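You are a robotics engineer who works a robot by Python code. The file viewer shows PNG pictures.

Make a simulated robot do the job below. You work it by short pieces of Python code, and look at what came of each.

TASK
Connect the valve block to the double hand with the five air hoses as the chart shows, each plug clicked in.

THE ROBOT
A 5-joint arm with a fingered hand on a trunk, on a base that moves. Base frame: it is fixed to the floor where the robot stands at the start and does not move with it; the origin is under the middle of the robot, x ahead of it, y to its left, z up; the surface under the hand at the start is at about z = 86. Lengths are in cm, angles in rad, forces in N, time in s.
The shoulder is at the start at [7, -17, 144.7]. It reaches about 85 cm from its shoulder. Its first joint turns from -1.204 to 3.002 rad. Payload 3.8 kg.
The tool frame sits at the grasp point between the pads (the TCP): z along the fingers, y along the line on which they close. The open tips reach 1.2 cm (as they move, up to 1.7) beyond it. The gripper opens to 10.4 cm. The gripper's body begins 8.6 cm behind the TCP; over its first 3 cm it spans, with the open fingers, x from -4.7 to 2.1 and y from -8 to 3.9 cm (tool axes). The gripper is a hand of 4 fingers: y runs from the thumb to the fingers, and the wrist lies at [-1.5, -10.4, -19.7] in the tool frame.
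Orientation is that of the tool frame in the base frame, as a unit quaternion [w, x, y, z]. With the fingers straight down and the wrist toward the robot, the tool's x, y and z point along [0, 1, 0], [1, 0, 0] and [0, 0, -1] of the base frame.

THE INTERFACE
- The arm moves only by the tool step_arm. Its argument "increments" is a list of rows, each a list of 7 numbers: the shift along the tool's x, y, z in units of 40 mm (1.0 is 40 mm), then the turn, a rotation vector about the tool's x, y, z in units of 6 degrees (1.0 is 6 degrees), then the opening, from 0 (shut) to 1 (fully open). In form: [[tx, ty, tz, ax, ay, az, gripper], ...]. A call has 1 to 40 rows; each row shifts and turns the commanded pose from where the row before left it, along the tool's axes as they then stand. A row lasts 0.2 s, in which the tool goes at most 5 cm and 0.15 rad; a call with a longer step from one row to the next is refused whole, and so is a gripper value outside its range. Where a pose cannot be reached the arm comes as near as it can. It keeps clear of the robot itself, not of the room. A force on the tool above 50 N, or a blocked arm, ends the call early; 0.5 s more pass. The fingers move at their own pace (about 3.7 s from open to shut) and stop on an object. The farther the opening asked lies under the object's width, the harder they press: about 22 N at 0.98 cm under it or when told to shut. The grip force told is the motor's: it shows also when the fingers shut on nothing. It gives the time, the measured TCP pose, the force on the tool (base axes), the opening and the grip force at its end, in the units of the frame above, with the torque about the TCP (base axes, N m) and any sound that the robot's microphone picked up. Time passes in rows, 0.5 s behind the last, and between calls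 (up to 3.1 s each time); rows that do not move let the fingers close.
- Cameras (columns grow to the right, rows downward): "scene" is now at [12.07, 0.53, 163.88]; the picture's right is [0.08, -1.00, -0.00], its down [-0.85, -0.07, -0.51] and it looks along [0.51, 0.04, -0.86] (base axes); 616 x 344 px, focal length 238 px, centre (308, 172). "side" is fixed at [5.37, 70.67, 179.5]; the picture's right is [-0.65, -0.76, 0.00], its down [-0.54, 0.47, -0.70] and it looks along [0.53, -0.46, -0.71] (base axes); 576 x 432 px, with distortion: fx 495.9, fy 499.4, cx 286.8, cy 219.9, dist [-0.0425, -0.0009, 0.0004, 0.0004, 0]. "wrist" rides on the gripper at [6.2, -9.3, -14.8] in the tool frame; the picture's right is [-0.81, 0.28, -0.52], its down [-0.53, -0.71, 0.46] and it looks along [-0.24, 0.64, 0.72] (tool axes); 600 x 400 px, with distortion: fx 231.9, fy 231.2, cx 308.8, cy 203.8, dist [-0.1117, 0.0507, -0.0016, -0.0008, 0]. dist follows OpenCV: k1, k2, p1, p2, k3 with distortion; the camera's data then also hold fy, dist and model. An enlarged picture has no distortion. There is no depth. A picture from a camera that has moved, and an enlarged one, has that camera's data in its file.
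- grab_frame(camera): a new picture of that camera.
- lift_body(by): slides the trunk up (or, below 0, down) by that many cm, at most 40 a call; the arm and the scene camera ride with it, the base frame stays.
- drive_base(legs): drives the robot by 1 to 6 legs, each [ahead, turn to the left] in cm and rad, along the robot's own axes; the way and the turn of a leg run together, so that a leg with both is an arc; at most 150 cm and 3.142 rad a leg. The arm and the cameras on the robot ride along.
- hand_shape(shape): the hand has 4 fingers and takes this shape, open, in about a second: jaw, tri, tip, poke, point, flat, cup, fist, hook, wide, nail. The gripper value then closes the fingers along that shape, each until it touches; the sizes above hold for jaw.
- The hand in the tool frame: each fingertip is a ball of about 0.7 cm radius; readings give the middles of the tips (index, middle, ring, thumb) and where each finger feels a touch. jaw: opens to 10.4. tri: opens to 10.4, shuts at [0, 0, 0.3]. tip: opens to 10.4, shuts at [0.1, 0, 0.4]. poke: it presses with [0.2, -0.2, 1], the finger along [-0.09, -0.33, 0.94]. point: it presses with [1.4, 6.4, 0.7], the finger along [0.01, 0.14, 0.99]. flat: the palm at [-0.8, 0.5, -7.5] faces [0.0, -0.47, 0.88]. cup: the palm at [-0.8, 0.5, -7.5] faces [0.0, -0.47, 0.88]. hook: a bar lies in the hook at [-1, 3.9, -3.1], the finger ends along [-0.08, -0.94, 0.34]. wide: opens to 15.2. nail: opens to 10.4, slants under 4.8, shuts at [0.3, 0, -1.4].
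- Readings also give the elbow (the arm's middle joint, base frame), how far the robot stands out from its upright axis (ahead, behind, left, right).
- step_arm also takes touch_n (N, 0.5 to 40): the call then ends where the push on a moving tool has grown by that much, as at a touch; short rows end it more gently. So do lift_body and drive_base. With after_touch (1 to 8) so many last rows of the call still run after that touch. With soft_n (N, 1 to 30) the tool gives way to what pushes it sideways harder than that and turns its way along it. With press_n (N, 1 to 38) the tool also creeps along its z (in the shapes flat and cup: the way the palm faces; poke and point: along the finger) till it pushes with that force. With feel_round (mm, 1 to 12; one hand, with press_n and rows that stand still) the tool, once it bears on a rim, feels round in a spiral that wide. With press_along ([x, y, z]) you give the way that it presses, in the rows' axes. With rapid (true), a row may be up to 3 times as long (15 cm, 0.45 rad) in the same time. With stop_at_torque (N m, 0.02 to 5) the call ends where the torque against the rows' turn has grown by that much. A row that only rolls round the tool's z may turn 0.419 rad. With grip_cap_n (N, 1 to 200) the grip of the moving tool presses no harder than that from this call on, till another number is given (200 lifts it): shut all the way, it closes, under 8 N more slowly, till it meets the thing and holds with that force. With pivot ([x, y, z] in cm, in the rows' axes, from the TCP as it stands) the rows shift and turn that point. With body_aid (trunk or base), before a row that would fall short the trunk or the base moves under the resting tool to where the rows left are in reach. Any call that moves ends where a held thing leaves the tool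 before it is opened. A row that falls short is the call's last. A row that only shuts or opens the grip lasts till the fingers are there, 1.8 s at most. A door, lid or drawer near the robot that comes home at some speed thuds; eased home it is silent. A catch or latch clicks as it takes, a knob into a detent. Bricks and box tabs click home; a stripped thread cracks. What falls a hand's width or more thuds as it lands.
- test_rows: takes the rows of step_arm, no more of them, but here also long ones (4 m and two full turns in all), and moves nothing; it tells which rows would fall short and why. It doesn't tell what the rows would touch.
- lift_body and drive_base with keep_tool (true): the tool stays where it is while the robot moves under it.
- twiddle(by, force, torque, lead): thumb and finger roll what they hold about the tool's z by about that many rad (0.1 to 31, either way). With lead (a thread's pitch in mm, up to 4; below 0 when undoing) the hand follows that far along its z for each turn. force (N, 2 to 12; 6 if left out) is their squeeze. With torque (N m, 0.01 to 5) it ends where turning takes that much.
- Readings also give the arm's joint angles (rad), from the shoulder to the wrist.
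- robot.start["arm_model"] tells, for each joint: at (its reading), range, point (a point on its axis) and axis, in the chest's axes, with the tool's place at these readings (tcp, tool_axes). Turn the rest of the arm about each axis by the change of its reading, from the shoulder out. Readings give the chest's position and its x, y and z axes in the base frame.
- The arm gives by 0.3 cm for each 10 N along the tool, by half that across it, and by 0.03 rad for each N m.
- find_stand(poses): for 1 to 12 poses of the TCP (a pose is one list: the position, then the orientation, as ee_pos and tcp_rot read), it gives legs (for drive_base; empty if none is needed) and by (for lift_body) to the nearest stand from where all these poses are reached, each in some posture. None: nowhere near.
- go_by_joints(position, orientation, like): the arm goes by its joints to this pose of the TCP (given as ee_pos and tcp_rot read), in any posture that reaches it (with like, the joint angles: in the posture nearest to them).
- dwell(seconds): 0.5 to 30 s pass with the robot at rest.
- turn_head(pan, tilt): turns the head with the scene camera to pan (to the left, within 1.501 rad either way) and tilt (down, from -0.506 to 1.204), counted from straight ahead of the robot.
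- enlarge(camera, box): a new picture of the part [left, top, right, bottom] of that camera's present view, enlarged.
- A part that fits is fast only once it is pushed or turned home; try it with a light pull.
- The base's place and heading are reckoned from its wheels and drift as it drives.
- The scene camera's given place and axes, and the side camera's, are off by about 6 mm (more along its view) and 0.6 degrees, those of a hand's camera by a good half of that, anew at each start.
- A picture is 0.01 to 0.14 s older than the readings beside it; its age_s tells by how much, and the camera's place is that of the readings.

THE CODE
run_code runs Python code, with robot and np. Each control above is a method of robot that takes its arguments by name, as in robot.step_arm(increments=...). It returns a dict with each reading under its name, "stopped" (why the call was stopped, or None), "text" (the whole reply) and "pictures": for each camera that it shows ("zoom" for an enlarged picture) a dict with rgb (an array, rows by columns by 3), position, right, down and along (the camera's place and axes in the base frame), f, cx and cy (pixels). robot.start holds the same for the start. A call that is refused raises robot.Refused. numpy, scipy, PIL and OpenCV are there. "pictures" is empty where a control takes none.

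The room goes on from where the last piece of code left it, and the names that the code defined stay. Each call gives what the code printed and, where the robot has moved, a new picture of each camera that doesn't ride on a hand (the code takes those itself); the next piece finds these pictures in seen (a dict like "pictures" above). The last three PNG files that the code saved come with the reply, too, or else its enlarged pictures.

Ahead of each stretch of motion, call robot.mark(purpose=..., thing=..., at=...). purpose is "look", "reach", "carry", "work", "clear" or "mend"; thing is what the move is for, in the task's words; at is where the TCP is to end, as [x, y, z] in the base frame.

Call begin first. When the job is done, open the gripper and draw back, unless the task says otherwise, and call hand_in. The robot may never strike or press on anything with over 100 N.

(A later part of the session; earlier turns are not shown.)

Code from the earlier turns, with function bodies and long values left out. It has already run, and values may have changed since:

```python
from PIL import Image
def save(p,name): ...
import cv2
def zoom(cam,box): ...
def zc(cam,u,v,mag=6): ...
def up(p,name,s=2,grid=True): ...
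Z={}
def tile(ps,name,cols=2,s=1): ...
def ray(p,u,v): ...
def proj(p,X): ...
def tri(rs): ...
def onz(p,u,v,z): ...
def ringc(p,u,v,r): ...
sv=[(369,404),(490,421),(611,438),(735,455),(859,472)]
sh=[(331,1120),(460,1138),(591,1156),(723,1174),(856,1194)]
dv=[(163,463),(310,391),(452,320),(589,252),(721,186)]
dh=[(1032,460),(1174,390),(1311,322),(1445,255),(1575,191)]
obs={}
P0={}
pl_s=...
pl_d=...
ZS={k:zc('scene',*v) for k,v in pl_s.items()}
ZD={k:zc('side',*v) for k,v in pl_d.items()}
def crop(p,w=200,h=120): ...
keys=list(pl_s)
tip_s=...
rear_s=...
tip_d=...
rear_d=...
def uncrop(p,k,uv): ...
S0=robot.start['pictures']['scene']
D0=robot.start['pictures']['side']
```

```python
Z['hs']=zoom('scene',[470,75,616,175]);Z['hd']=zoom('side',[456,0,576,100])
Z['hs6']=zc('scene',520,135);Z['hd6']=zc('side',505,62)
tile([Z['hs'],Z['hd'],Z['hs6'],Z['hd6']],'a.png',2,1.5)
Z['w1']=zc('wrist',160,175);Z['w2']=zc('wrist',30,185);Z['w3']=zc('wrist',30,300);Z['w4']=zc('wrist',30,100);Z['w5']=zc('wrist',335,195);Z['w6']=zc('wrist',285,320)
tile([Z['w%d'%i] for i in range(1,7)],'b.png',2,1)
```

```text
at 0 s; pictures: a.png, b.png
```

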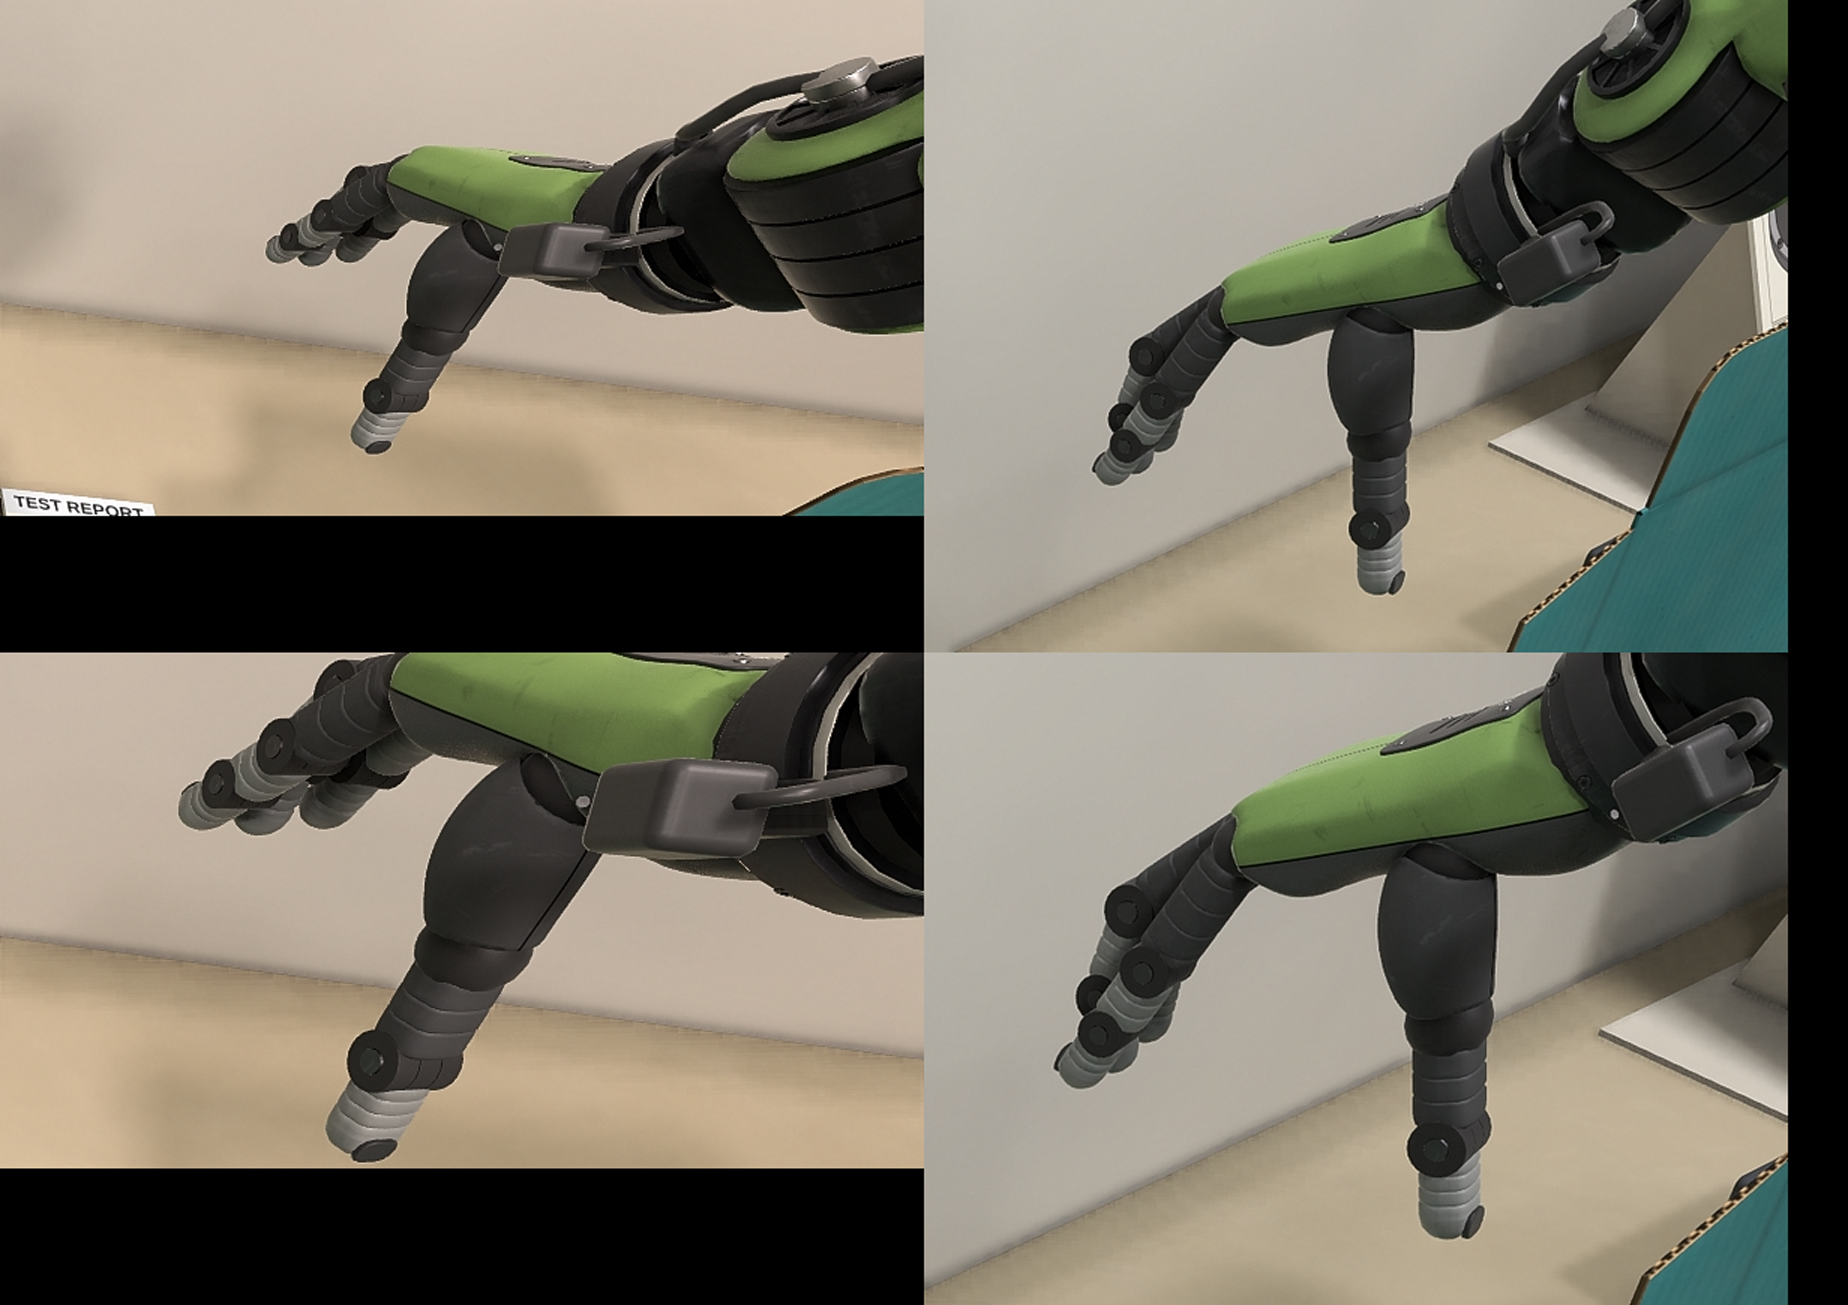

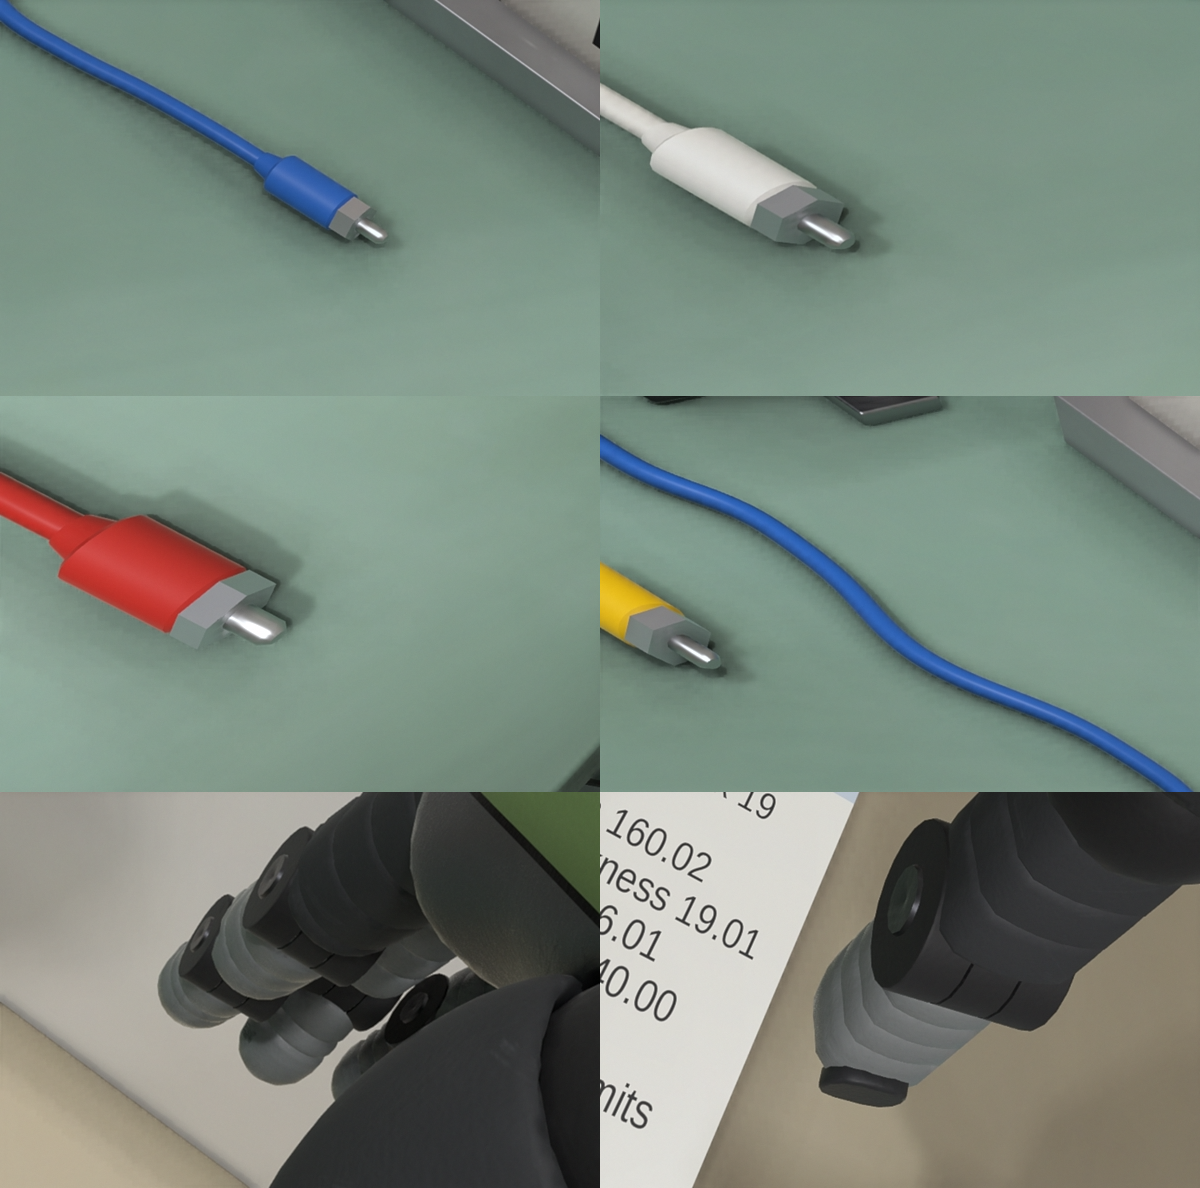

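```python
from scipy.spatial.transform import Rotation as Rot, Slerp
from scipy.optimize import least_squares, minimize
def q2R(q): return Rot.from_quat([q[1],q[2],q[3],q[0]]).as_matrix()
def R2q(R):
    q=Rot.from_matrix(R).as_quat();return [float(q[3]),float(q[0]),float(q[1]),float(q[2])]
def corr(p,c):
    R=np.c_[p['right'],p['down'],p['along']]
    R2=R@Rot.from_rotvec(np.radians(c[3:6])).as_matrix()
    q=dict(p);q['position']=np.array(p['position'])+R@c[:3];q['right'],q['down'],q['along']=R2.T
    return q
OB=[]
for n in obs:
    OB.append((n,'scene',obs[n][0][0],obs[n][0][1][:2],0.4 if len(n)==1 else 1.2));OB.append((n,'side',obs[n][1][0],obs[n][1][1][:2],0.4 if len(n)==1 else 1.2))
for n,k,uv in [('bRt','w1',(386,239)),('wRt','w2',(254,243)),('rRt','w3',(284,238)),('yRt','w4',(119,269))]: OB.append((n,'wrist',Z[k],uv,2))
OB+=[('idx','scene',Z['hs6'],(203/1.5,805/1.5-435),2),('thb','scene',Z['hs6'],(363/1.5,1127/1.5-435),3),('idx','side',Z['hd6'],(1082/1.5-616,1065/1.5-435),2),('thb','side',Z['hd6'],(1449/1.5-616,1210/1.5-435),2),('idx','wrist',Z['w5'],(194,993-792),5),('mid','wrist',Z['w5'],(280,1047-792),4),('thb','wrist',Z['w6'],(278,1025-792),10)]
st=robot.start;Rs=q2R(st['tcp_rot']);known={n:np.array(st['ee_pos'])+Rs@np.array(st['fingertips'][i]) for n,i in [('idx',0),('mid',1),('thb',3)]}
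names=list(obs)
def res(x):
    C={'scene':x[:6],'side':x[6:12],'wrist':x[12:18]}
    P=dict(zip(names,x[18:].reshape(-1,3)));P.update(known)
    r=[]
    for n,c,p,uv,s in OB: r+=list((proj(corr(p,C[c]),P[n])-uv)/s)
    r+=list(x[:12]/np.tile([.4,.4,.7,.4,.4,.4],2))+list(x[12:18]/np.array([.22,.22,.35,.22,.22,.22]))
    for g,s in [([n for n in names if len(n)==1],0.01),([n for n in names if len(n)==3],0.07),([n for n in names if 'bot' in n],0.15)]:
        z=np.array([P[n][2] for n in g]);r+=list((z-z.mean())/s)
    return np.array(r)
x0=np.r_[np.zeros(18),np.concatenate([tri([ray(p,c[0],c[1]) for p,c in obs[n]])[0] for n in names])]
so=least_squares(res,x0);x=so.x;print(so.cost,len(so.fun),len(x))
C={'scene':x[:6],'side':x[6:12],'wrist':x[12:18]};print(C)
P1=dict(zip(names,x[18:].reshape(-1,3)))
sd=np.sqrt(np.diag(np.linalg.inv(so.jac.T@so.jac)))
for i,n in enumerate(names): print(n,P1[n],sd[18+3*i:21+3*i])
for k in keys:
    if k+'r' in P1: d=P1[k+'t']-P1[k+'r'];print(k,np.linalg.norm(d),np.degrees(np.arctan2(d[1],d[0])))
d=P1['1']-P1['E'];print(np.degrees(np.arctan2(d[1],d[0])),np.linalg.norm(P1['1']-P1['5'])/4,np.linalg.norm(P1['A']-P1['E'])/4,np.linalg.norm(P1['A']-P1['5']))
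AM=robot.start['arm_model']
JI=[0,1,3,5,6]
QLO=np.array([AM['range'][i][0] for i in JI]);QHI=np.array([AM['range'][i][1] for i in JI])
AX=np.array([AM['axis'][i] for i in JI]);AX/=np.linalg.norm(AX,axis=1)[:,None];PT=np.array([AM['point'][i] for i in JI]);Q0=np.array([AM['at'][i] for i in JI])
def rod(a,t):
    K=np.array([[0,-a[2],a[1]],[a[2],0,-a[0]],[-a[1],a[0],0]]);return np.eye(3)+np.sin(t)*K+(1-np.cos(t))*K@K
def fk(q):
    R=np.eye(3);t=np.zeros(3);pts=[];axs=[]
    for i in range(5):
        pts.append(R@PT[i]+t);axs.append(R@AX[i])
        Ri=rod(AX[i],q[i]-Q0[i]);t=t+R@(PT[i]-Ri@PT[i]);R=R@Ri
    return R@np.array(AM['tcp'])+t,R@np.array(AM['tool_axes']).T,np.array(pts),np.array(axs)
print(fk(np.zeros(5)))
```

```text
13.659254660048147 221 129
{'scene': array([-0.207, -0.211,  0.803,  0.521, -0.663, -0.602]), 'side': array([-0.166, -0.071,  0.333,  0.12 ,  0.316, -0.004]), 'wrist': array([ 0.004, -0.115,  0.045, -0.028, -0.04 , -0.031])}
1 [79.302 59.895 91.546] [0.292 0.375 0.173]
2 [78.902 55.427 91.547] [0.281 0.357 0.173]
3 [78.501 50.961 91.547] [0.271 0.338 0.173]
4 [78.098 46.49  91.546] [0.261 0.32  0.173]
5 [77.704 42.029 91.547] [0.251 0.303 0.173]
A [76.449 28.11  91.547] [0.221 0.25  0.173]
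B [76.046 23.633 91.547] [0.212 0.234 0.173]
C [75.645 19.167 91.548] [0.203 0.219 0.173]
D [75.234 14.696 91.547] [0.194 0.204 0.173]
E [74.835 10.232 91.548] [0.186 0.189 0.173]
bLt [74.537 44.791 86.864] [0.264 0.316 0.19 ]
bLr [74.26 40.25 86.9 ] [0.254 0.298 0.19 ]
bRt [ 70.928 -25.558  86.889] [0.143 0.109 0.182]
yLt [71.517 68.602 86.871] [0.304 0.411 0.188]
yLr [71.237 64.088 86.913] [0.294 0.391 0.189]
yRt [67.756 -1.747 86.859] [0.159 0.156 0.19 ]
yRr [68.013  2.752 86.877] [0.177 0.172 0.189]
wLt [64.22  56.393 86.875] [0.264 0.355 0.189]
wLr [63.824 51.892 86.887] [0.254 0.337 0.189]
wRt [ 58.51  -13.851  86.869] [0.126 0.122 0.181]
wRr [58.894 -9.335 86.86 ] [0.142 0.141 0.188]
gLt [57.873 56.613 86.876] [0.256 0.353 0.188]
gLr [57.479 52.117 86.888] [0.246 0.335 0.188]
gRt [ 52.032 -13.621  86.86 ] [0.126 0.133 0.188]
gRr [52.426 -9.165 86.857] [0.132 0.14  0.188]
rLt [53.554 44.398 86.881] [0.226 0.303 0.189]
rLr [53.092 39.897 86.896] [0.217 0.285 0.189]
rRt [ 46.636 -25.734  86.875] [0.107 0.106 0.177]
rRr [ 47.126 -21.279  86.859] [0.115 0.129 0.188]
valve bottom right [77.509 38.665 86.073] [0.265 0.296 0.217]
valve bottom left [79.673 63.19  86.124] [0.317 0.395 0.214]
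valve top right [77.616 38.602 96.36 ] [0.259 0.291 0.193]
hand top left [76.832 31.317 96.471] [0.243 0.264 0.191]
hand bot left [76.825 31.371 86.198] [0.248 0.268 0.215]
hand bot right [74.65   6.777 86.136] [0.206 0.191 0.217]
led1 [81.794 59.668 99.8  ] [0.307 0.375 0.18 ]
led4 [80.626 46.258 99.781] [0.278 0.321 0.183]
bL 4.549793685553515 86.51150469711907
yL 4.5220440915437194 86.45053415132219
yR 4.506078019726275 -93.27414268349854
wL 4.518050564303466 84.97274759412959
wR 4.532867833066717 -94.85697195361017
gL 4.512458690670061 84.98444954572454
gR 4.473779962034485 -95.05419580221808
rL 4.5244263668071865 84.12938950955929
rR 4.482504497494954 -96.27698513254055
84.86057660359266 4.484415852622039 4.487556737945556 13.975553706052269
(array([  3.469, -15.441, -84.333]), array([[-0.   ,  0.799, -0.602],
       [ 1.   , -0.   , -0.   ],
       [-0.   , -0.602, -0.799]]), array([[  6.99 , -10.   ,   0.01 ],
       [  6.992, -16.92 ,   0.011],
       [  9.954, -16.931, -33.946],
       [  6.992, -16.936, -62.295],
       [  6.993, -16.94 , -67.793]]), array([[ 0., -1.,  0.],
       [-1., -0., -0.],
       [ 0., -1.,  0.],
       [ 0., -1.,  0.],
       [ 0., -0., -1.]]))
at 0 s; pictures: none, as the robot has not moved
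```

```python
Z['l1']=zoom('scene',[100,150,440,340]);Z['l2']=zoom('side',[326,245,576,432])
tile([Z['l1']],'a.png',1,2);tile([Z['l2']],'b.png',1,2)
for rows in ([[1,0,0,0,0,0,1]]*5,[[0,1,0,0,0,0,1]]*5,[[0,0,1,0,0,0,1]]*5,[[0,0,0,0,0,1,1]]*5):
    print(robot.test_rows(increments=rows)['text'],'\n')
```

```text
would fall short: row 4, 5 (row 4: joint 2 at its end (1 is at the shoulder); short by 3.2 cm and 0.0 rad; no clear posture reaches the last pose from here; it does with the tool turned by [-0.192, 0.192, 0.0] rad about the base axes; with body_aid the robot looks for a place from which the rows are in reach)
fingertips at the last pose, as now bent (base frame): [[62.1, -24.0, 115.0], [62.2, -25.7, 114.9], [62.2, -27.4, 115.3], [50.4, -24.6, 115.1]] 

would fall short: row 1, 2, 3, 4, 5 (row 1: the arm can't take that pose from this posture; short by 3.7 cm and 0.0 rad; no clear posture reaches the last pose from here; it does with the base 10.0 cm ahead and 0.0 to the left and the trunk moved by -15.0; with body_aid the robot looks for a place from which the rows are in reach)
fingertips at the last pose, as now bent (base frame): [[82.1, -44.0, 115.0], [82.2, -45.7, 114.9], [82.2, -47.4, 115.3], [70.4, -44.6, 115.1]] 

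would fall short: row 1, 2, 3, 4, 5 (row 1: the arm can't take that pose from this posture; short by 3.7 cm and 0.0 rad; the last pose is in reach with the trunk moved by -20.0 cm; with body_aid the robot looks for a place from which the rows are in reach)
fingertips at the last pose, as now bent (base frame): [[62.1, -44.0, 95.0], [62.2, -45.7, 94.9], [62.2, -47.4, 95.3], [50.4, -44.6, 95.1]] 

would fall short: row 1, 2, 3, 4, 5 (row 1: the arm can't take that pose from this posture; short by 0.1 cm and 0.087 rad; no clear posture reaches the last pose from here; it does with the tool turned by [-0.262, -0.454, 0.0] rad about the base axes; with body_aid the robot looks for a place from which the rows are in reach)
fingertips at the last pose, as now bent (base frame): [[61.6, -47.0, 115.0], [60.9, -48.5, 114.9], [60.0, -50.0, 115.3], [51.2, -41.6, 115.1]]
at 0 s; pictures: scene, side, a.png, b.png
```

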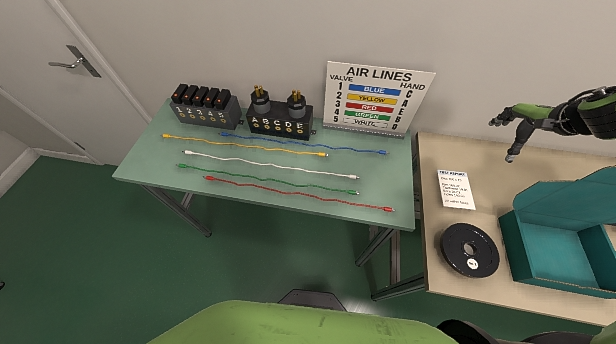

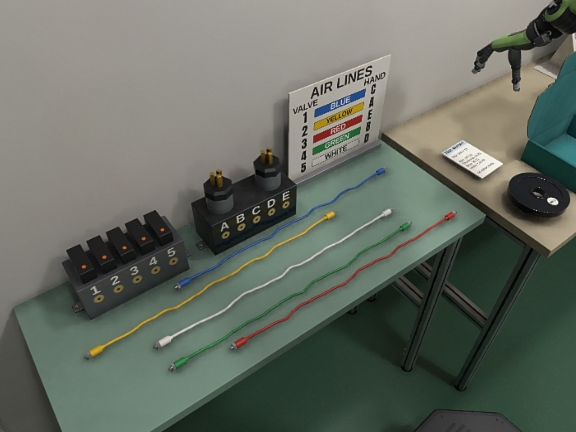

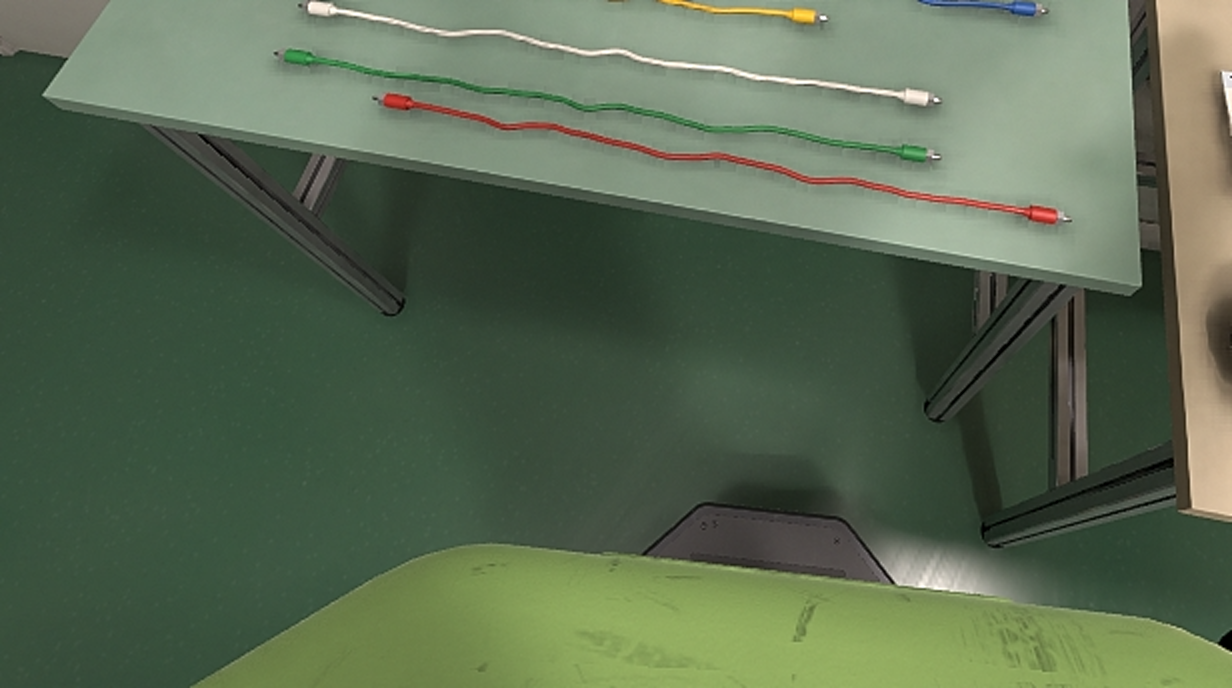

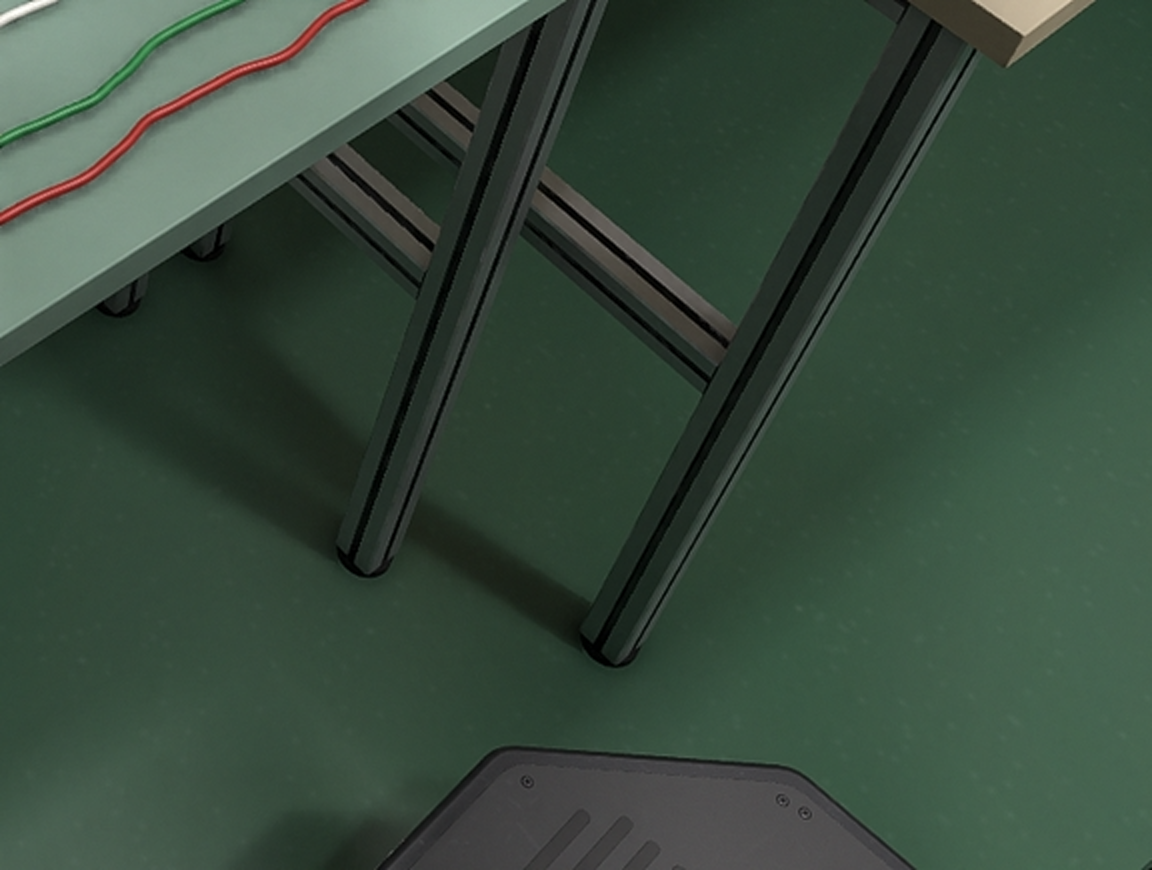

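```python
cs=lambda p:corr(p,C['scene']);cd=lambda p:corr(p,C['side']);cw=lambda p:corr(p,C['wrist'])
l1=cs(Z['l1']);l2=cd(Z['l2'])
print('legs',[onz(l1,u/2,v/2,0) for u,v in [(391,305),(936,412),(994,538)]])
print('table',[onz(l1,u/2,v/2,86.1) for u,v in [(44,95),(1141,285),(1188,510)]],onz(cs(S0),411,132,86.1),onz(cs(S0),168,97,86.1))
print('base',tri([ray(l1,703/2,504/2),ray(l2,500/2,748/2)]),tri([ray(l1,843/2,519/2),ray(l2,795/2,769/2)]))
print('chart',tri([ray(cs(S0),327,61),ray(cd(D0),289,93)]),tri([ray(cs(S0),436,73),ray(cd(D0),391,55)]),onz(cs(S0),323,128,86.1),onz(cs(S0),404,139,86.1))
print('claw',tri([ray(cs(S0),258,87),ray(cd(D0),215,172)]))
K3=np.array([0,0,1.])
def Rz(t): return rod(K3,t)
def toolR(yaw,phi,psi,s):
    # plug points along yaw; s=+1: tip to tool +x; phi: fingers lean toward the tip; psi>0: roll that raises the wrist
    d=np.array([np.cos(yaw),np.sin(yaw),0]);z=np.sin(phi)*d-np.cos(phi)*K3;x=s*(np.cos(phi)*d+np.sin(phi)*K3)
    return rod(d,s*psi)@np.c_[x,np.cross(z,x),z]
p0,R0,pt0,ax0=fk(np.zeros(5))
WT=R0.T@(pt0[3]-p0);AT=R0.T@ax0[4];SH=pt0[1];print(WT,AT,toolR(0,0,.3,1)@WT,toolR(0,0,.3,-1)@WT)
E0=pt0[2]-SH;F0=pt0[3]-pt0[2];L1=np.linalg.norm(E0);L2=np.linalg.norm(F0)
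a1=np.arctan2(E0[0],-E0[2]);a2=np.arctan2(F0[0],-F0[2])
wrap=lambda a:(a+np.pi)%(2*np.pi)-np.pi
def ik(p,R,br):
    # chest frame. returns q, out-of-plane angle, reach margin
    w=p+R@WT-SH;r=np.linalg.norm(w)
    c=(r*r-L1*L1-L2*L2)/(2*L1*L2)
    if abs(c)>1: return None
    q4=np.arccos(c)+a1-a2
    w0=E0+rod(ax0[2],q4)@F0
    s2=w[1]/w0[2]
    if abs(s2)>1: return None
    q2=np.arcsin(s2) if br==0 else np.pi-np.arcsin(s2)
    R2=rod(ax0[1],q2);w1=R2@w0
    q1=wrap(np.arctan2(w[0],-w[2])-np.arctan2(w1[0],-w1[2]))
    R4=rod(ax0[0],q1)@R2@rod(ax0[2],q4)
    a=R4.T@R@AT;q6=np.arctan2(a[0],-a[2]);e=np.arcsin(a[1])
    M=(R4@rod(ax0[3],q6)).T@R@R0.T
    q7=-np.arctan2(M[1,0]-M[0,1],M[0,0]+M[1,1])
    return np.array([q1,q2,q4,q6,q7]),e
print(ik(*fk(Q0)[:2],1),Q0)
def ikw(p,R,B,br):
    Rb=Rz(B[2]);return ik(Rb.T@(p-np.array([B[0],B[1],B[3]])),Rb.T@R,br)
YI=np.radians(-5.14);DI=np.array([np.cos(YI),np.sin(YI),0]);LI=np.cross(K3,DI)
import os;print(os.cpu_count())
```

```text
legs [array([55.423, 75.426,  0.   ]), array([ 45.665, -28.149,   0.   ]), array([ 26.471, -37.493,   0.   ])]
table [array([51.053, 79.088, 86.1  ]), array([ 41.086, -31.678,  86.1  ]), array([ 22.656, -32.872,  86.1  ])] [ 83.45  -35.778  86.1  ] [95.012 75.427 86.1  ]
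base (array([21.164,  7.64 , 59.052]), [np.float64(0.6183513907589223), np.float64(0.6183513907589296)]) (array([15.703, -7.122, 55.112]), [np.float64(6.416617947427938), np.float64(6.416617947427945)])
chart (array([ 83.736,   1.617, 116.32 ]), [np.float64(0.007717316814277965), np.float64(0.007717316814301317)]) (array([ 80.926, -32.368, 115.977]), [np.float64(0.11483422775656067), np.float64(0.114834227756531)]) [82.312  1.341 86.1  ] [ 79.339 -32.41   86.1  ]
claw (array([ 81.663,  25.692, 106.294]), [np.float64(0.1506454022111874), np.float64(0.1506454022111883)])
[ -1.502 -10.447 -19.721] [-0.     0.602  0.799] [-1.502  4.153 21.928] [ 1.502 -4.153 21.928]
(array([-0.925,  2.284,  1.514,  0.057,  2.284]), np.float64(-0.00014198489818172087)) [-0.925  2.284  1.514  0.057  2.284]
2
at 0 s; pictures: none, as the robot has not moved
```

```python
X,e=tri([ray(l1,843/2,519/2),ray(l2,500/2,748/2)]);print(X,e,onz(l2,795/2,769/2,X[2]))
ZT=86.1
def tabledist(x,y):  # distance before table's front edge
    return (np.array([41.09,-31.68,0])-np.array([x,y,0]))@DI
def pen(p,R,B,br):
    o=ikw(p,R,B,br)
    if o is None: return None
    q,e=o
    m=min((q-QLO).min(),(QHI-q).min())
    return q,e,m
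import itertools,time
def roots(p,yaw,phi,s,B,br,psis):
    out=[];prev=None
    for ps in psis:
        o=pen(p,toolR(yaw,phi,ps,s),B,br)
        if o is not None and prev is not None and o[1]*prev[1][1]<=0:
            t=prev[1][1]/(prev[1][1]-o[1]);r=prev[0]+t*(ps-prev[0])
            if min(o[2],prev[1][2])>0.03: out.append((r,o[0]))
        prev=None if o is None else (ps,o)
    return out
def solve_pair(pp,yp,pi,s,phi,psp,psi,brs,n=60,rng=np.random.default_rng(0)):
    out=[]
    for k in range(n):
        B0=np.array([rng.uniform(0,35),pi[1]+rng.uniform(-40,60),rng.uniform(-1.5,2),rng.uniform(105,148)])
        def f(B):
            r=[]
            for p,R,br in [(pp,toolR(yp,phi,psp,s),brs[0]),(pi,toolR(YI,phi,psi,s),brs[1])]:
                o=pen(p,R,B,br)
                if o is None: return np.ones(6)*10
                r+=[o[1],max(0,.1-o[2])]
            return np.array(r+[max(0,20-tabledist(*B[:2]))*.05,(max(0,B[3]-148)+max(0,105-B[3]))*.05])
        if f(B0)[0]==10: continue
        so=least_squares(f,B0,x_scale=[10,10,.3,10],max_nfev=30)
        if so.cost<1e-5: out.append(so.x)
    return out
t=time.time()
for nm,pp,yp,pi,s in [('wL',np.array([64,54,87.2]),np.radians(85),P1['3']-2*DI,1),('wR',np.array([59,-8,87.2]),np.radians(-95),P1['C']-2*DI,-1),('wR+',np.array([59,-8,87.2]),np.radians(-95),P1['C']-2*DI,1)]:
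    for phi in (0,20,45):
        for psi in (0,25):
            for brs in [(0,0),(1,1)]:
                o=solve_pair(pp,yp,pi,s,np.radians(phi),0,np.radians(psi),brs,n=40)
                print(nm,phi,psi,brs,len(o),[np.round(b,2) for b in o[:3]])
print(time.time()-t)
```

```text
[ 24.758 -10.273  24.861] [np.float64(0.005471448377053356), np.float64(0.00547144837704841)] [ 10.222 -24.732  24.861]
wL 0 0 (0, 0) 3 [array([  6.32,  56.1 ,   0.98, 144.73]), array([ 17.64,  80.47,   0.52, 146.18]), array([ 32.3 ,  93.82,   0.24, 148.  ])]
wL 0 0 (1, 1) 0 []
wL 0 25 (0, 0) 3 [array([ 14.1 ,  71.58,   0.22, 147.99]), array([ 17.96,  72.67,   0.17, 147.97]), array([ 17.82,  70.24,   0.17, 137.22])]
wL 0 25 (1, 1) 0 []
wL 20 0 (0, 0) 8 [array([  7.1 ,  43.22,   1.12, 137.57]), array([  9.1 ,  25.02,   1.44, 138.73]), array([ 10.53,  24.79,   1.41, 136.46])]
wL 20 0 (1, 1) 0 []
wL 20 25 (0, 0) 3 [array([ 26.62,  61.  ,   0.45, 136.26]), array([ 17.48,  53.75,   0.59, 138.15]), array([  6.25,  14.34,   1.27, 123.43])]
wL 20 25 (1, 1) 0 []
wL 45 0 (0, 0) 2 [array([ 11.92,  92.31,   0.5 , 133.3 ]), array([ 32.99, 104.08,   0.04, 127.62])]
wL 45 0 (1, 1) 0 []
wL 45 25 (0, 0) 4 [array([ 27.87,  82.01,   0.25, 135.93]), array([ -7.83,  38.78,   1.12, 128.06]), array([ -6.43,  39.83,   1.08, 126.66])]
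wL 45 25 (1, 1) 0 []
wR 0 0 (0, 0) 0 []
wR 0 0 (1, 1) 2 [array([  1.17,  25.36,   1.61, 123.45]), array([  0.94,  24.3 ,   1.64, 121.01])]
wR 0 25 (0, 0) 3 [array([ 15.13,   4.09,   0.27, 124.39]), array([ 25.35,  16.59,   0.17, 148.  ]), array([ 25.21,  17.  ,   0.21, 135.63])]
wR 0 25 (1, 1) 0 []
wR 20 0 (0, 0) 4 [array([  5.65,   2.02,   1.58, 148.  ]), array([ 16.  ,  -6.62,   1.42, 137.98]), array([  5.76,   1.91,   1.58, 147.94])]
wR 20 0 (1, 1) 1 [array([  2.05,  40.44,   1.48, 123.97])]
wR 20 25 (0, 0) 4 [array([  8.31,  27.46,  -0.09, 126.07]), array([  7.52,  24.22,  -0.05, 112.3 ]), array([  7.96,  26.41,  -0.06, 124.31])]
wR 20 25 (1, 1) 0 []
wR 45 0 (0, 0) 10 [array([  0.32,  34.14,   0.89, 139.04]), array([  4.79,   4.16,   1.15, 137.4 ]), array([ 15.76,  23.52,   0.66, 128.03])]
wR 45 0 (1, 1) 3 [array([ 30.91,  82.46,  -0.01, 111.44]), array([ 30.91,  81.79,  -0.01, 113.37]), array([  8.56,  62.11,   1.05, 119.94])]
wR 45 25 (0, 0) 3 [array([ 12.81,   3.07,   1.52, 144.13]), array([ 18.46,  -8.28,   1.75, 147.97]), array([ 12.18,   5.06,   1.48, 143.18])]
wR 45 25 (1, 1) 2 [array([ 29.08,  79.66,  -0.26, 106.76]), array([  1.34,  54.56,   1.39, 106.83])]
wR+ 0 0 (0, 0) 0 []
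wR+ 0 0 (1, 1) 0 []
wR+ 0 25 (0, 0) 0 []
wR+ 0 25 (1, 1) 0 []
wR+ 20 0 (0, 0) 1 [array([ 29.42,  63.44,  -0.03, 125.15])]
wR+ 20 0 (1, 1) 0 []
wR+ 20 25 (0, 0) 1 [array([ 28.26,  49.23,  -0.09, 138.54])]
wR+ 20 25 (1, 1) 0 []
wR+ 45 0 (0, 0) 0 []
wR+ 45 0 (1, 1) 0 []
wR+ 45 25 (0, 0) 0 []
wR+ 45 25 (1, 1) 0 []
14.224025011062622
at 0 s; pictures: none, as the robot has not moved
```

```python
robot.mark(purpose='reach',thing='blue air hose, left plug',at=[74.4,42.1,87.2])
r=robot.hand_shape(shape='tip');print(r['text'])
Z['ts']=zc('scene',520,135);Z['td']=zc('side',505,62);Z['tw']=zc('wrist',330,240,2)
tile([Z['ts'],Z['td'],Z['tw']],'a.png',2,1.5)
```

```text
clock: 0.9
ee_pos: [56.18, -44.65, 115.29]
tcp_rot: [0.0, 0.707, 0.707, 0.0]
force: [0.2, -0.1, -0.4]
wrist_torque: [-0.02, -0.03, 0.0]
finger_gap: 10.35
gripper_force: 0.0
shape: tip
fingertips: [[-0.05, 5.73, 0.34], [-0.94, -0.42, -4.21], [-2.49, -0.78, -4.97], [-0.02, -5.91, 0.19]]
joint angles: [-0.925, 2.285, 0.0, 1.515, 0.0, 0.056, 2.285]
elbow: [26.53, -42.53, 155.77]
trunk travel left (down, up): [-89.9, 4.1]
robot x, y, heading: [-0.11, 0.06, 0.005]
stands out: [63.0, 27.2, 30.9, 51.8]
chest position: [0.07, -0.23, 144.6]
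chest axes: [[1.0, 0.0, 0.0], [0.0, 1.0, 0.0003], [0.0, -0.0003, 1.0]]
head pan, tilt: [0.08, 1.03]
at 1 s; pictures: scene, side, a.png
```

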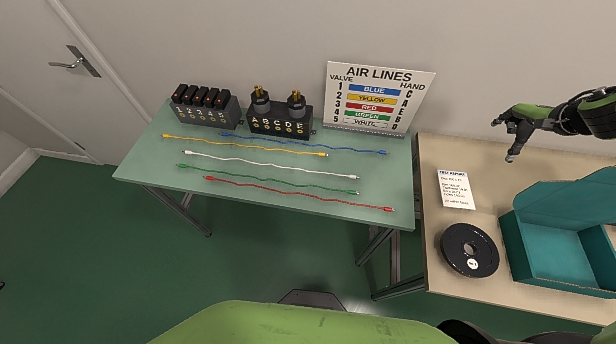

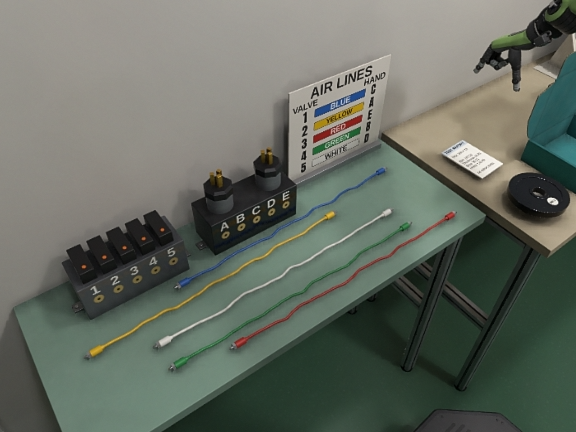

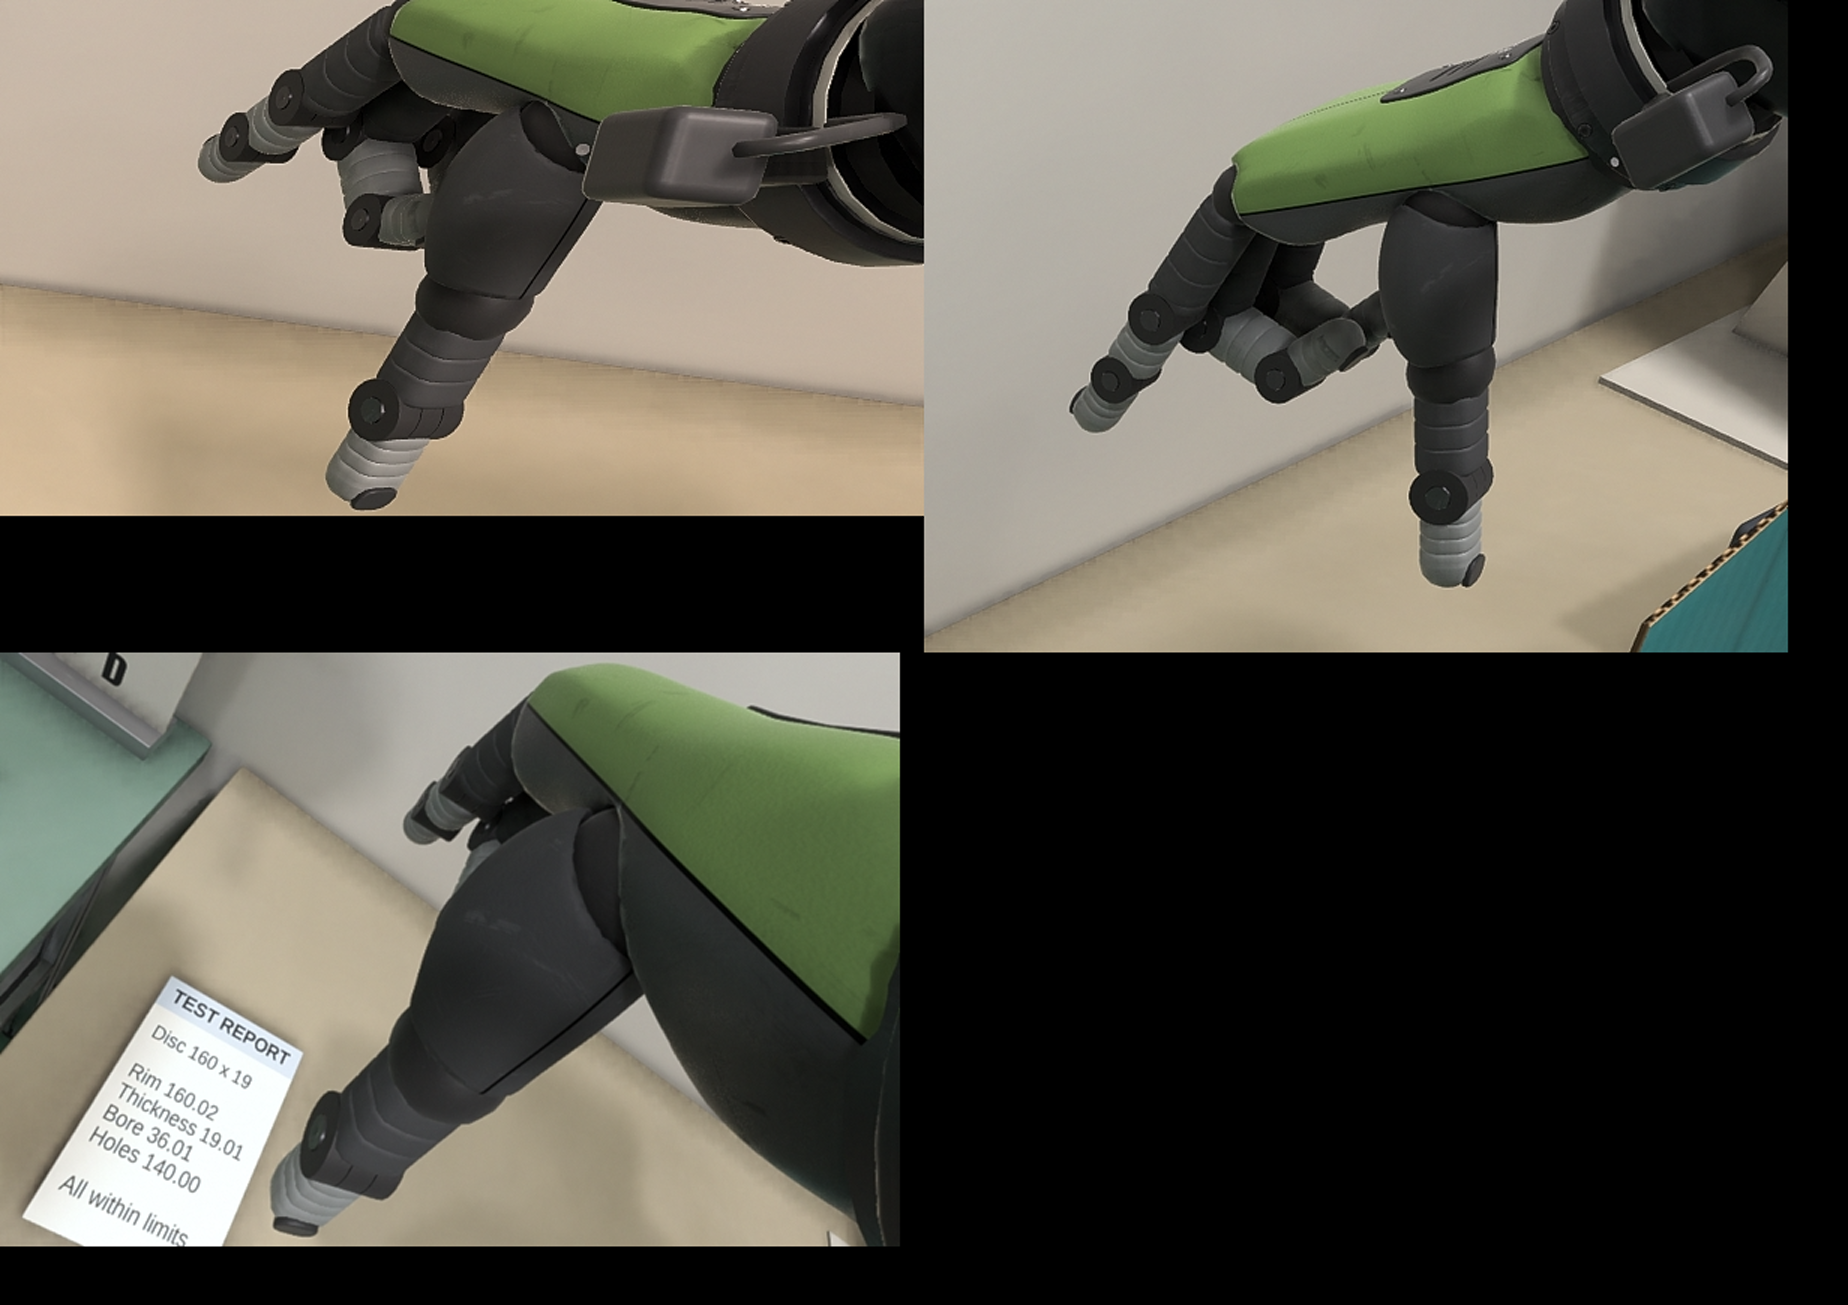

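```python
rad=np.radians;deg=np.degrees
# hand as spheres (tool frame) for a nearly shut pinch
HS=np.array([[0.1,2.8,-1.2,.85],[.4,3.9,-3.7,.9],[1,2.8,-9,1.3],[-1.2,3.3,-4.7,.9],[-1,1,-3,.9],[-2.6,.5,-3.8,.9],[-2.9,2.6,-4.8,.9],[-3.4,2.3,-9,1.3],[0,-3.2,-1.3,1.1],[.2,-4,-4.5,1.4],[.3,-4,-8,2.1],[-3.2,-3,-11,1.8],[-1.5,-6.5,-14.5,4],[6.4,-10,-15.5,2.4],[-1.5,-10.4,-19.7,5.5]])
PO=P1['1'].copy()
def loc(X): X=np.atleast_2d(X)-PO;return np.c_[X@DI,X@LI,X[:,2]+PO[2]]
print(loc(np.array([P1[k] for k in ['valve bottom left','valve bottom right','hand bot left','hand bot right','bLt','yLt','bRt']]+[[83.7,1.6,116],[80.9,-32.4,116],[81.66,25.7,106.3],[95,75.4,86],[83.45,-35.8,86]])))
BOX=np.array([[0,10,-21.3,3.3,80,96.5],[1,9.5,-19.6,1.6,90,100],[0,10,-53.3,-28.7,80,96.5],[1.2,8.8,-51.5,-30.5,90,103.6],[3.5,6.5,-49.5,-32.5,90,106.6],[7.5,14,-93,-57,80,116.5],[14,100,-300,300,0,300],[-30,14,-95,17,83,86.1],[-49,14,-220,-97,83,86.1]])
def sdist(X,r):
    L=loc(X)[:,None,:];lo=BOX[None,:,0::2];hi=BOX[None,:,1::2]
    d=np.maximum(lo-L,L-hi)
    return (np.linalg.norm(np.maximum(d,0),axis=2)+np.minimum(d.max(2),0)).min(1)-r
def clear(p,R,q=None,B=None):
    h=sdist(p+HS[:,:3]@R.T,HS[:,3])
    if q is None: return h
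    pts=fk(q)[2]@Rz(B[2]).T+np.array([B[0],B[1],B[3]])
    t=np.linspace(0,1,4)[:,None]
    return h,sdist(pts[2]*(1-t)+pts[3]*t,6.)
def gpos(k):
    if k=='bR': yaw=rad(-94.5)
    else: d=P1[k+'t']-P1[k+'r'];yaw=np.arctan2(d[1],d[0])
    return P1[k+'t']-2.8*np.array([np.cos(yaw),np.sin(yaw),0])+[0,0,.3],yaw
LJ=[(*gpos(k),P1[n]-2*DI) for k,n in zip(['bL','yL','rL','gL','wL'],'12345')];LJ[0]=(LJ[0][0]-2*DI,)+LJ[0][1:]
RJ=[(gpos(k)[0]+s*LI,gpos(k)[1],P1[n]-2*DI) for k,n,s in zip(['yR','gR','bR','wR','rR'],'ABCDE',[0,0,19,0,11])]
def opt(J,s,br,phir,n=25,seed=0,wv=(0.1,0.1,5)):
    rng=np.random.default_rng(seed);out=[]
    def f(x,show=False):
        r=[]
        for i,(pp,yp,pi) in enumerate(J):
            phi,psp,psi,dh,df,dt=x[4+6*i:10+6*i];B=x[:4]+[df*np.cos(x[2]),df*np.sin(x[2]),dt,dh];qs=[]
            for p,R in [(pp,toolR(yp,phi,psp,s)),(pi,toolR(YI,phi,psi,s))]:
                o=pen(p,R,B,br)
                if o is None: r+=[60,10,10];qs.append(np.zeros(5));continue
                r+=[o[1]*100,max(0,.2-o[2])*30+max(0,.6-o[0][2])*20,max(0,.25-abs(o[0][1]-np.pi/2))*20];qs.append(o[0])
            r+=[(phi-rad(phir[0]))/rad(phir[1]),psp/rad(1.5),(psi-rad(12))/rad(12),dh*wv[0],df*wv[1],dt*wv[2],max(0,24-tabledist(*B[:2])),max(0,B[3]-147),max(0,32-np.hypot(B[0]-55.4,B[1]-75.4)),max(0,33-np.hypot(B[0]-26,B[1]+36))]
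            if show: print('   ',np.round(deg([phi,psp,psi]),0),np.round([dh,df,dt],2),np.round(qs[0],2),np.round(qs[1],2))
        return np.array(r)
    m=J[2]
    seeds=[]
    for psi in (0,15,30): seeds+=solve_pair(*m,s,rad(phir[0]),0,rad(psi),(br,br),n=n,rng=rng)
    for B0 in seeds[:12]:
        so=least_squares(f,np.r_[B0,np.tile([rad(phir[0]),0,.2,0,0,0],len(J))],x_scale=[10,10,.3,10]+[.2,.1,.2,10,10,.3]*len(J),max_nfev=14)
        out.append((so.cost,so.x))
    out.sort(key=lambda a:a[0])
    for c,x in out[:3]: print(round(c,1),x[:4]);f(x,True)
    return out
t=time.time()
oL=opt(LJ,1,0,(28,7));print(time.time()-t)
```

```text
[[  0.074   3.315  86.124]
 [  0.116 -21.306  86.073]
 [  0.088 -28.632  86.198]
 [  0.125 -53.321  86.136]
 [ -3.393 -15.47   86.864]
 [ -8.534   7.974  86.871]
 [ -0.684 -85.86   86.889]
 [  9.603 -57.667 116.   ]
 [  9.86  -91.781 116.   ]
 [  5.412 -33.846 106.3  ]
 [ 14.246  16.849  86.   ]
 [ 12.704 -94.939  86.   ]]
1.0 [ 22.815  80.182   0.505 145.138]
    [28. -0. 12.] [-3.94  1.2   0.05] [-0.76  1.01  1.    0.52  1.77] [-0.28  0.64  1.85 -1.59  2.6 ]
    [30. -0.  7.] [-1.73  1.27  0.11] [-0.69  0.77  1.61 -0.15  1.59] [-0.44  0.74  1.77 -1.47  2.77]
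    [29.  0. 16.] [ 1.93 -2.17 -0.1 ] [-0.82  0.79  1.14  0.49  1.49] [-0.14  0.57  1.51 -1.23  2.41]
    [29.  0. 10.] [ 1.87 -1.49 -0.05] [-0.8   0.71  1.47  0.13  1.42] [-0.25  0.68  1.49 -1.21  2.51]
    [30. -0.  5.] [1.87 1.19 0.  ] [-0.76  0.75  1.34  0.23  1.52] [-0.47  0.8   1.49 -1.12  2.71]
1.0 [ 22.554  79.544   0.51  145.27 ]
    [27. -0. 13.] [-3.73  1.4   0.05] [-0.76  1.    1.    0.51  1.77] [-0.28  0.63  1.84 -1.58  2.6 ]
    [29. -0.  8.] [-1.6   1.47  0.12] [-0.68  0.75  1.61 -0.16  1.58] [-0.44  0.73  1.77 -1.47  2.77]
    [28.  0. 17.] [ 1.8  -2.55 -0.1 ] [-0.82  0.79  1.17  0.46  1.49] [-0.11  0.55  1.49 -1.24  2.4 ]
    [29.  0. 10.] [ 1.74 -1.51 -0.05] [-0.79  0.7   1.48  0.11  1.42] [-0.24  0.67  1.49 -1.21  2.51]
    [30. -0.  5.] [ 1.74  1.4  -0.  ] [-0.75  0.75  1.35  0.21  1.52] [-0.46  0.8   1.49 -1.13  2.7 ]
1.1 [ 24.729  84.06    0.487 144.806]
    [28. -0.  9.] [-5.29 -0.16  0.04] [-0.77  1.05  0.94  0.61  1.79] [-0.32  0.69  1.89 -1.63  2.59]
    [30. -0.  6.] [-1.15 -0.07  0.1 ] [-0.71  0.8   1.56 -0.06  1.6 ] [-0.48  0.77  1.75 -1.41  2.77]
    [29.  0. 12.] [ 2.27 -0.33 -0.07] [-0.81  0.77  0.88  0.74  1.48] [-0.31  0.67  1.57 -1.19  2.53]
    [29.  0.  8.] [ 2.21 -1.43 -0.07] [-0.82  0.74  1.38  0.26  1.44] [-0.31  0.72  1.49 -1.15  2.53]
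    [31. -0.  4.] [ 2.2  -0.15  0.01] [-0.76  0.78  1.23  0.35  1.55] [-0.51  0.84  1.44 -1.05  2.74]
7.361419677734375
at 1 s; pictures: none, as the robot has not moved
```

```python
t=time.time()
oR=opt(RJ,-1,0,(38,4));print(time.time()-t)
oR1=opt(RJ,-1,1,(38,4));print(time.time()-t)
```

```text
1.6 [  7.008  -4.511   1.486 145.59 ]
    [40. -0.  1.] [ 1.49  1.97 -0.02] [-0.32  0.71  1.1  -1.39  1.3 ] [-0.16  0.78  1.07 -0.31  0.12]
    [38.  0.  8.] [-0.82  2.57  0.08] [-0.95  0.61  1.72 -1.52  1.78] [-0.57  1.02  1.29 -0.4   0.53]
    [40. -0.  5.] [ 1.5  -0.38 -0.06] [-0.2   0.74  0.87 -1.22  1.2 ] [-0.33  0.84  1.22 -0.35  0.19]
    [38. -0. 10.] [ 1.43  0.96 -0.04] [-0.73  0.67  1.49 -1.42  1.59] [-0.56  0.94  1.31 -0.38  0.36]
    [38.  0. 16.] [-3.89 -4.85  0.07] [-0.86  0.59  1.91 -1.79  1.74] [-0.95  1.3   1.49 -0.49  0.88]
1.6 [  7.081  -2.632   1.455 145.27 ]
    [40. -0.  2.] [ 1.82  3.4  -0.02] [-0.38  0.72  1.16 -1.37  1.32] [-0.23  0.8   1.15 -0.33  0.13]
    [39.  0.  7.] [-1.3   0.9   0.08] [-0.95  0.63  1.75 -1.55  1.76] [-0.56  1.03  1.33 -0.42  0.51]
    [40. -0.  6.] [ 1.83  0.54 -0.06] [-0.25  0.75  0.91 -1.21  1.21] [-0.38  0.85  1.26 -0.36  0.19]
    [38. -0. 11.] [ 1.8   0.75 -0.01] [-0.77  0.68  1.49 -1.39  1.61] [-0.6   0.96  1.33 -0.38  0.39]
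    [38.  0. 16.] [-4.16 -6.57  0.08] [-0.86  0.61  1.93 -1.8   1.72] [-0.95  1.32  1.5  -0.49  0.89]
1.7 [  4.062   4.819   1.357 145.326]
    [40. -0.  3.] [ 1.78  5.27 -0.02] [-0.46  0.76  1.11 -1.21  1.31] [-0.35  0.85  1.16 -0.2   0.16]
    [39.  0.  5.] [-0.5  -1.7   0.09] [-0.95  0.68  1.63 -1.41  1.72] [-0.49  0.99  1.19 -0.25  0.4 ]
    [40. -0.  6.] [ 1.78  0.9  -0.03] [-0.25  0.78  0.77 -1.02  1.16] [-0.45  0.9   1.19 -0.19  0.21]
    [38. -0. 11.] [ 1.44  1.04 -0.01] [-0.83  0.74  1.4  -1.21  1.6 ] [-0.64  1.    1.25 -0.22  0.37]
    [38.  0. 15.] [-4.7  -6.13  0.02] [-0.95  0.73  1.91 -1.64  1.71] [-0.89  1.31  1.43 -0.34  0.74]
7.060760736465454
7.906172275543213
at 1 s; pictures: none, as the robot has not moved
```

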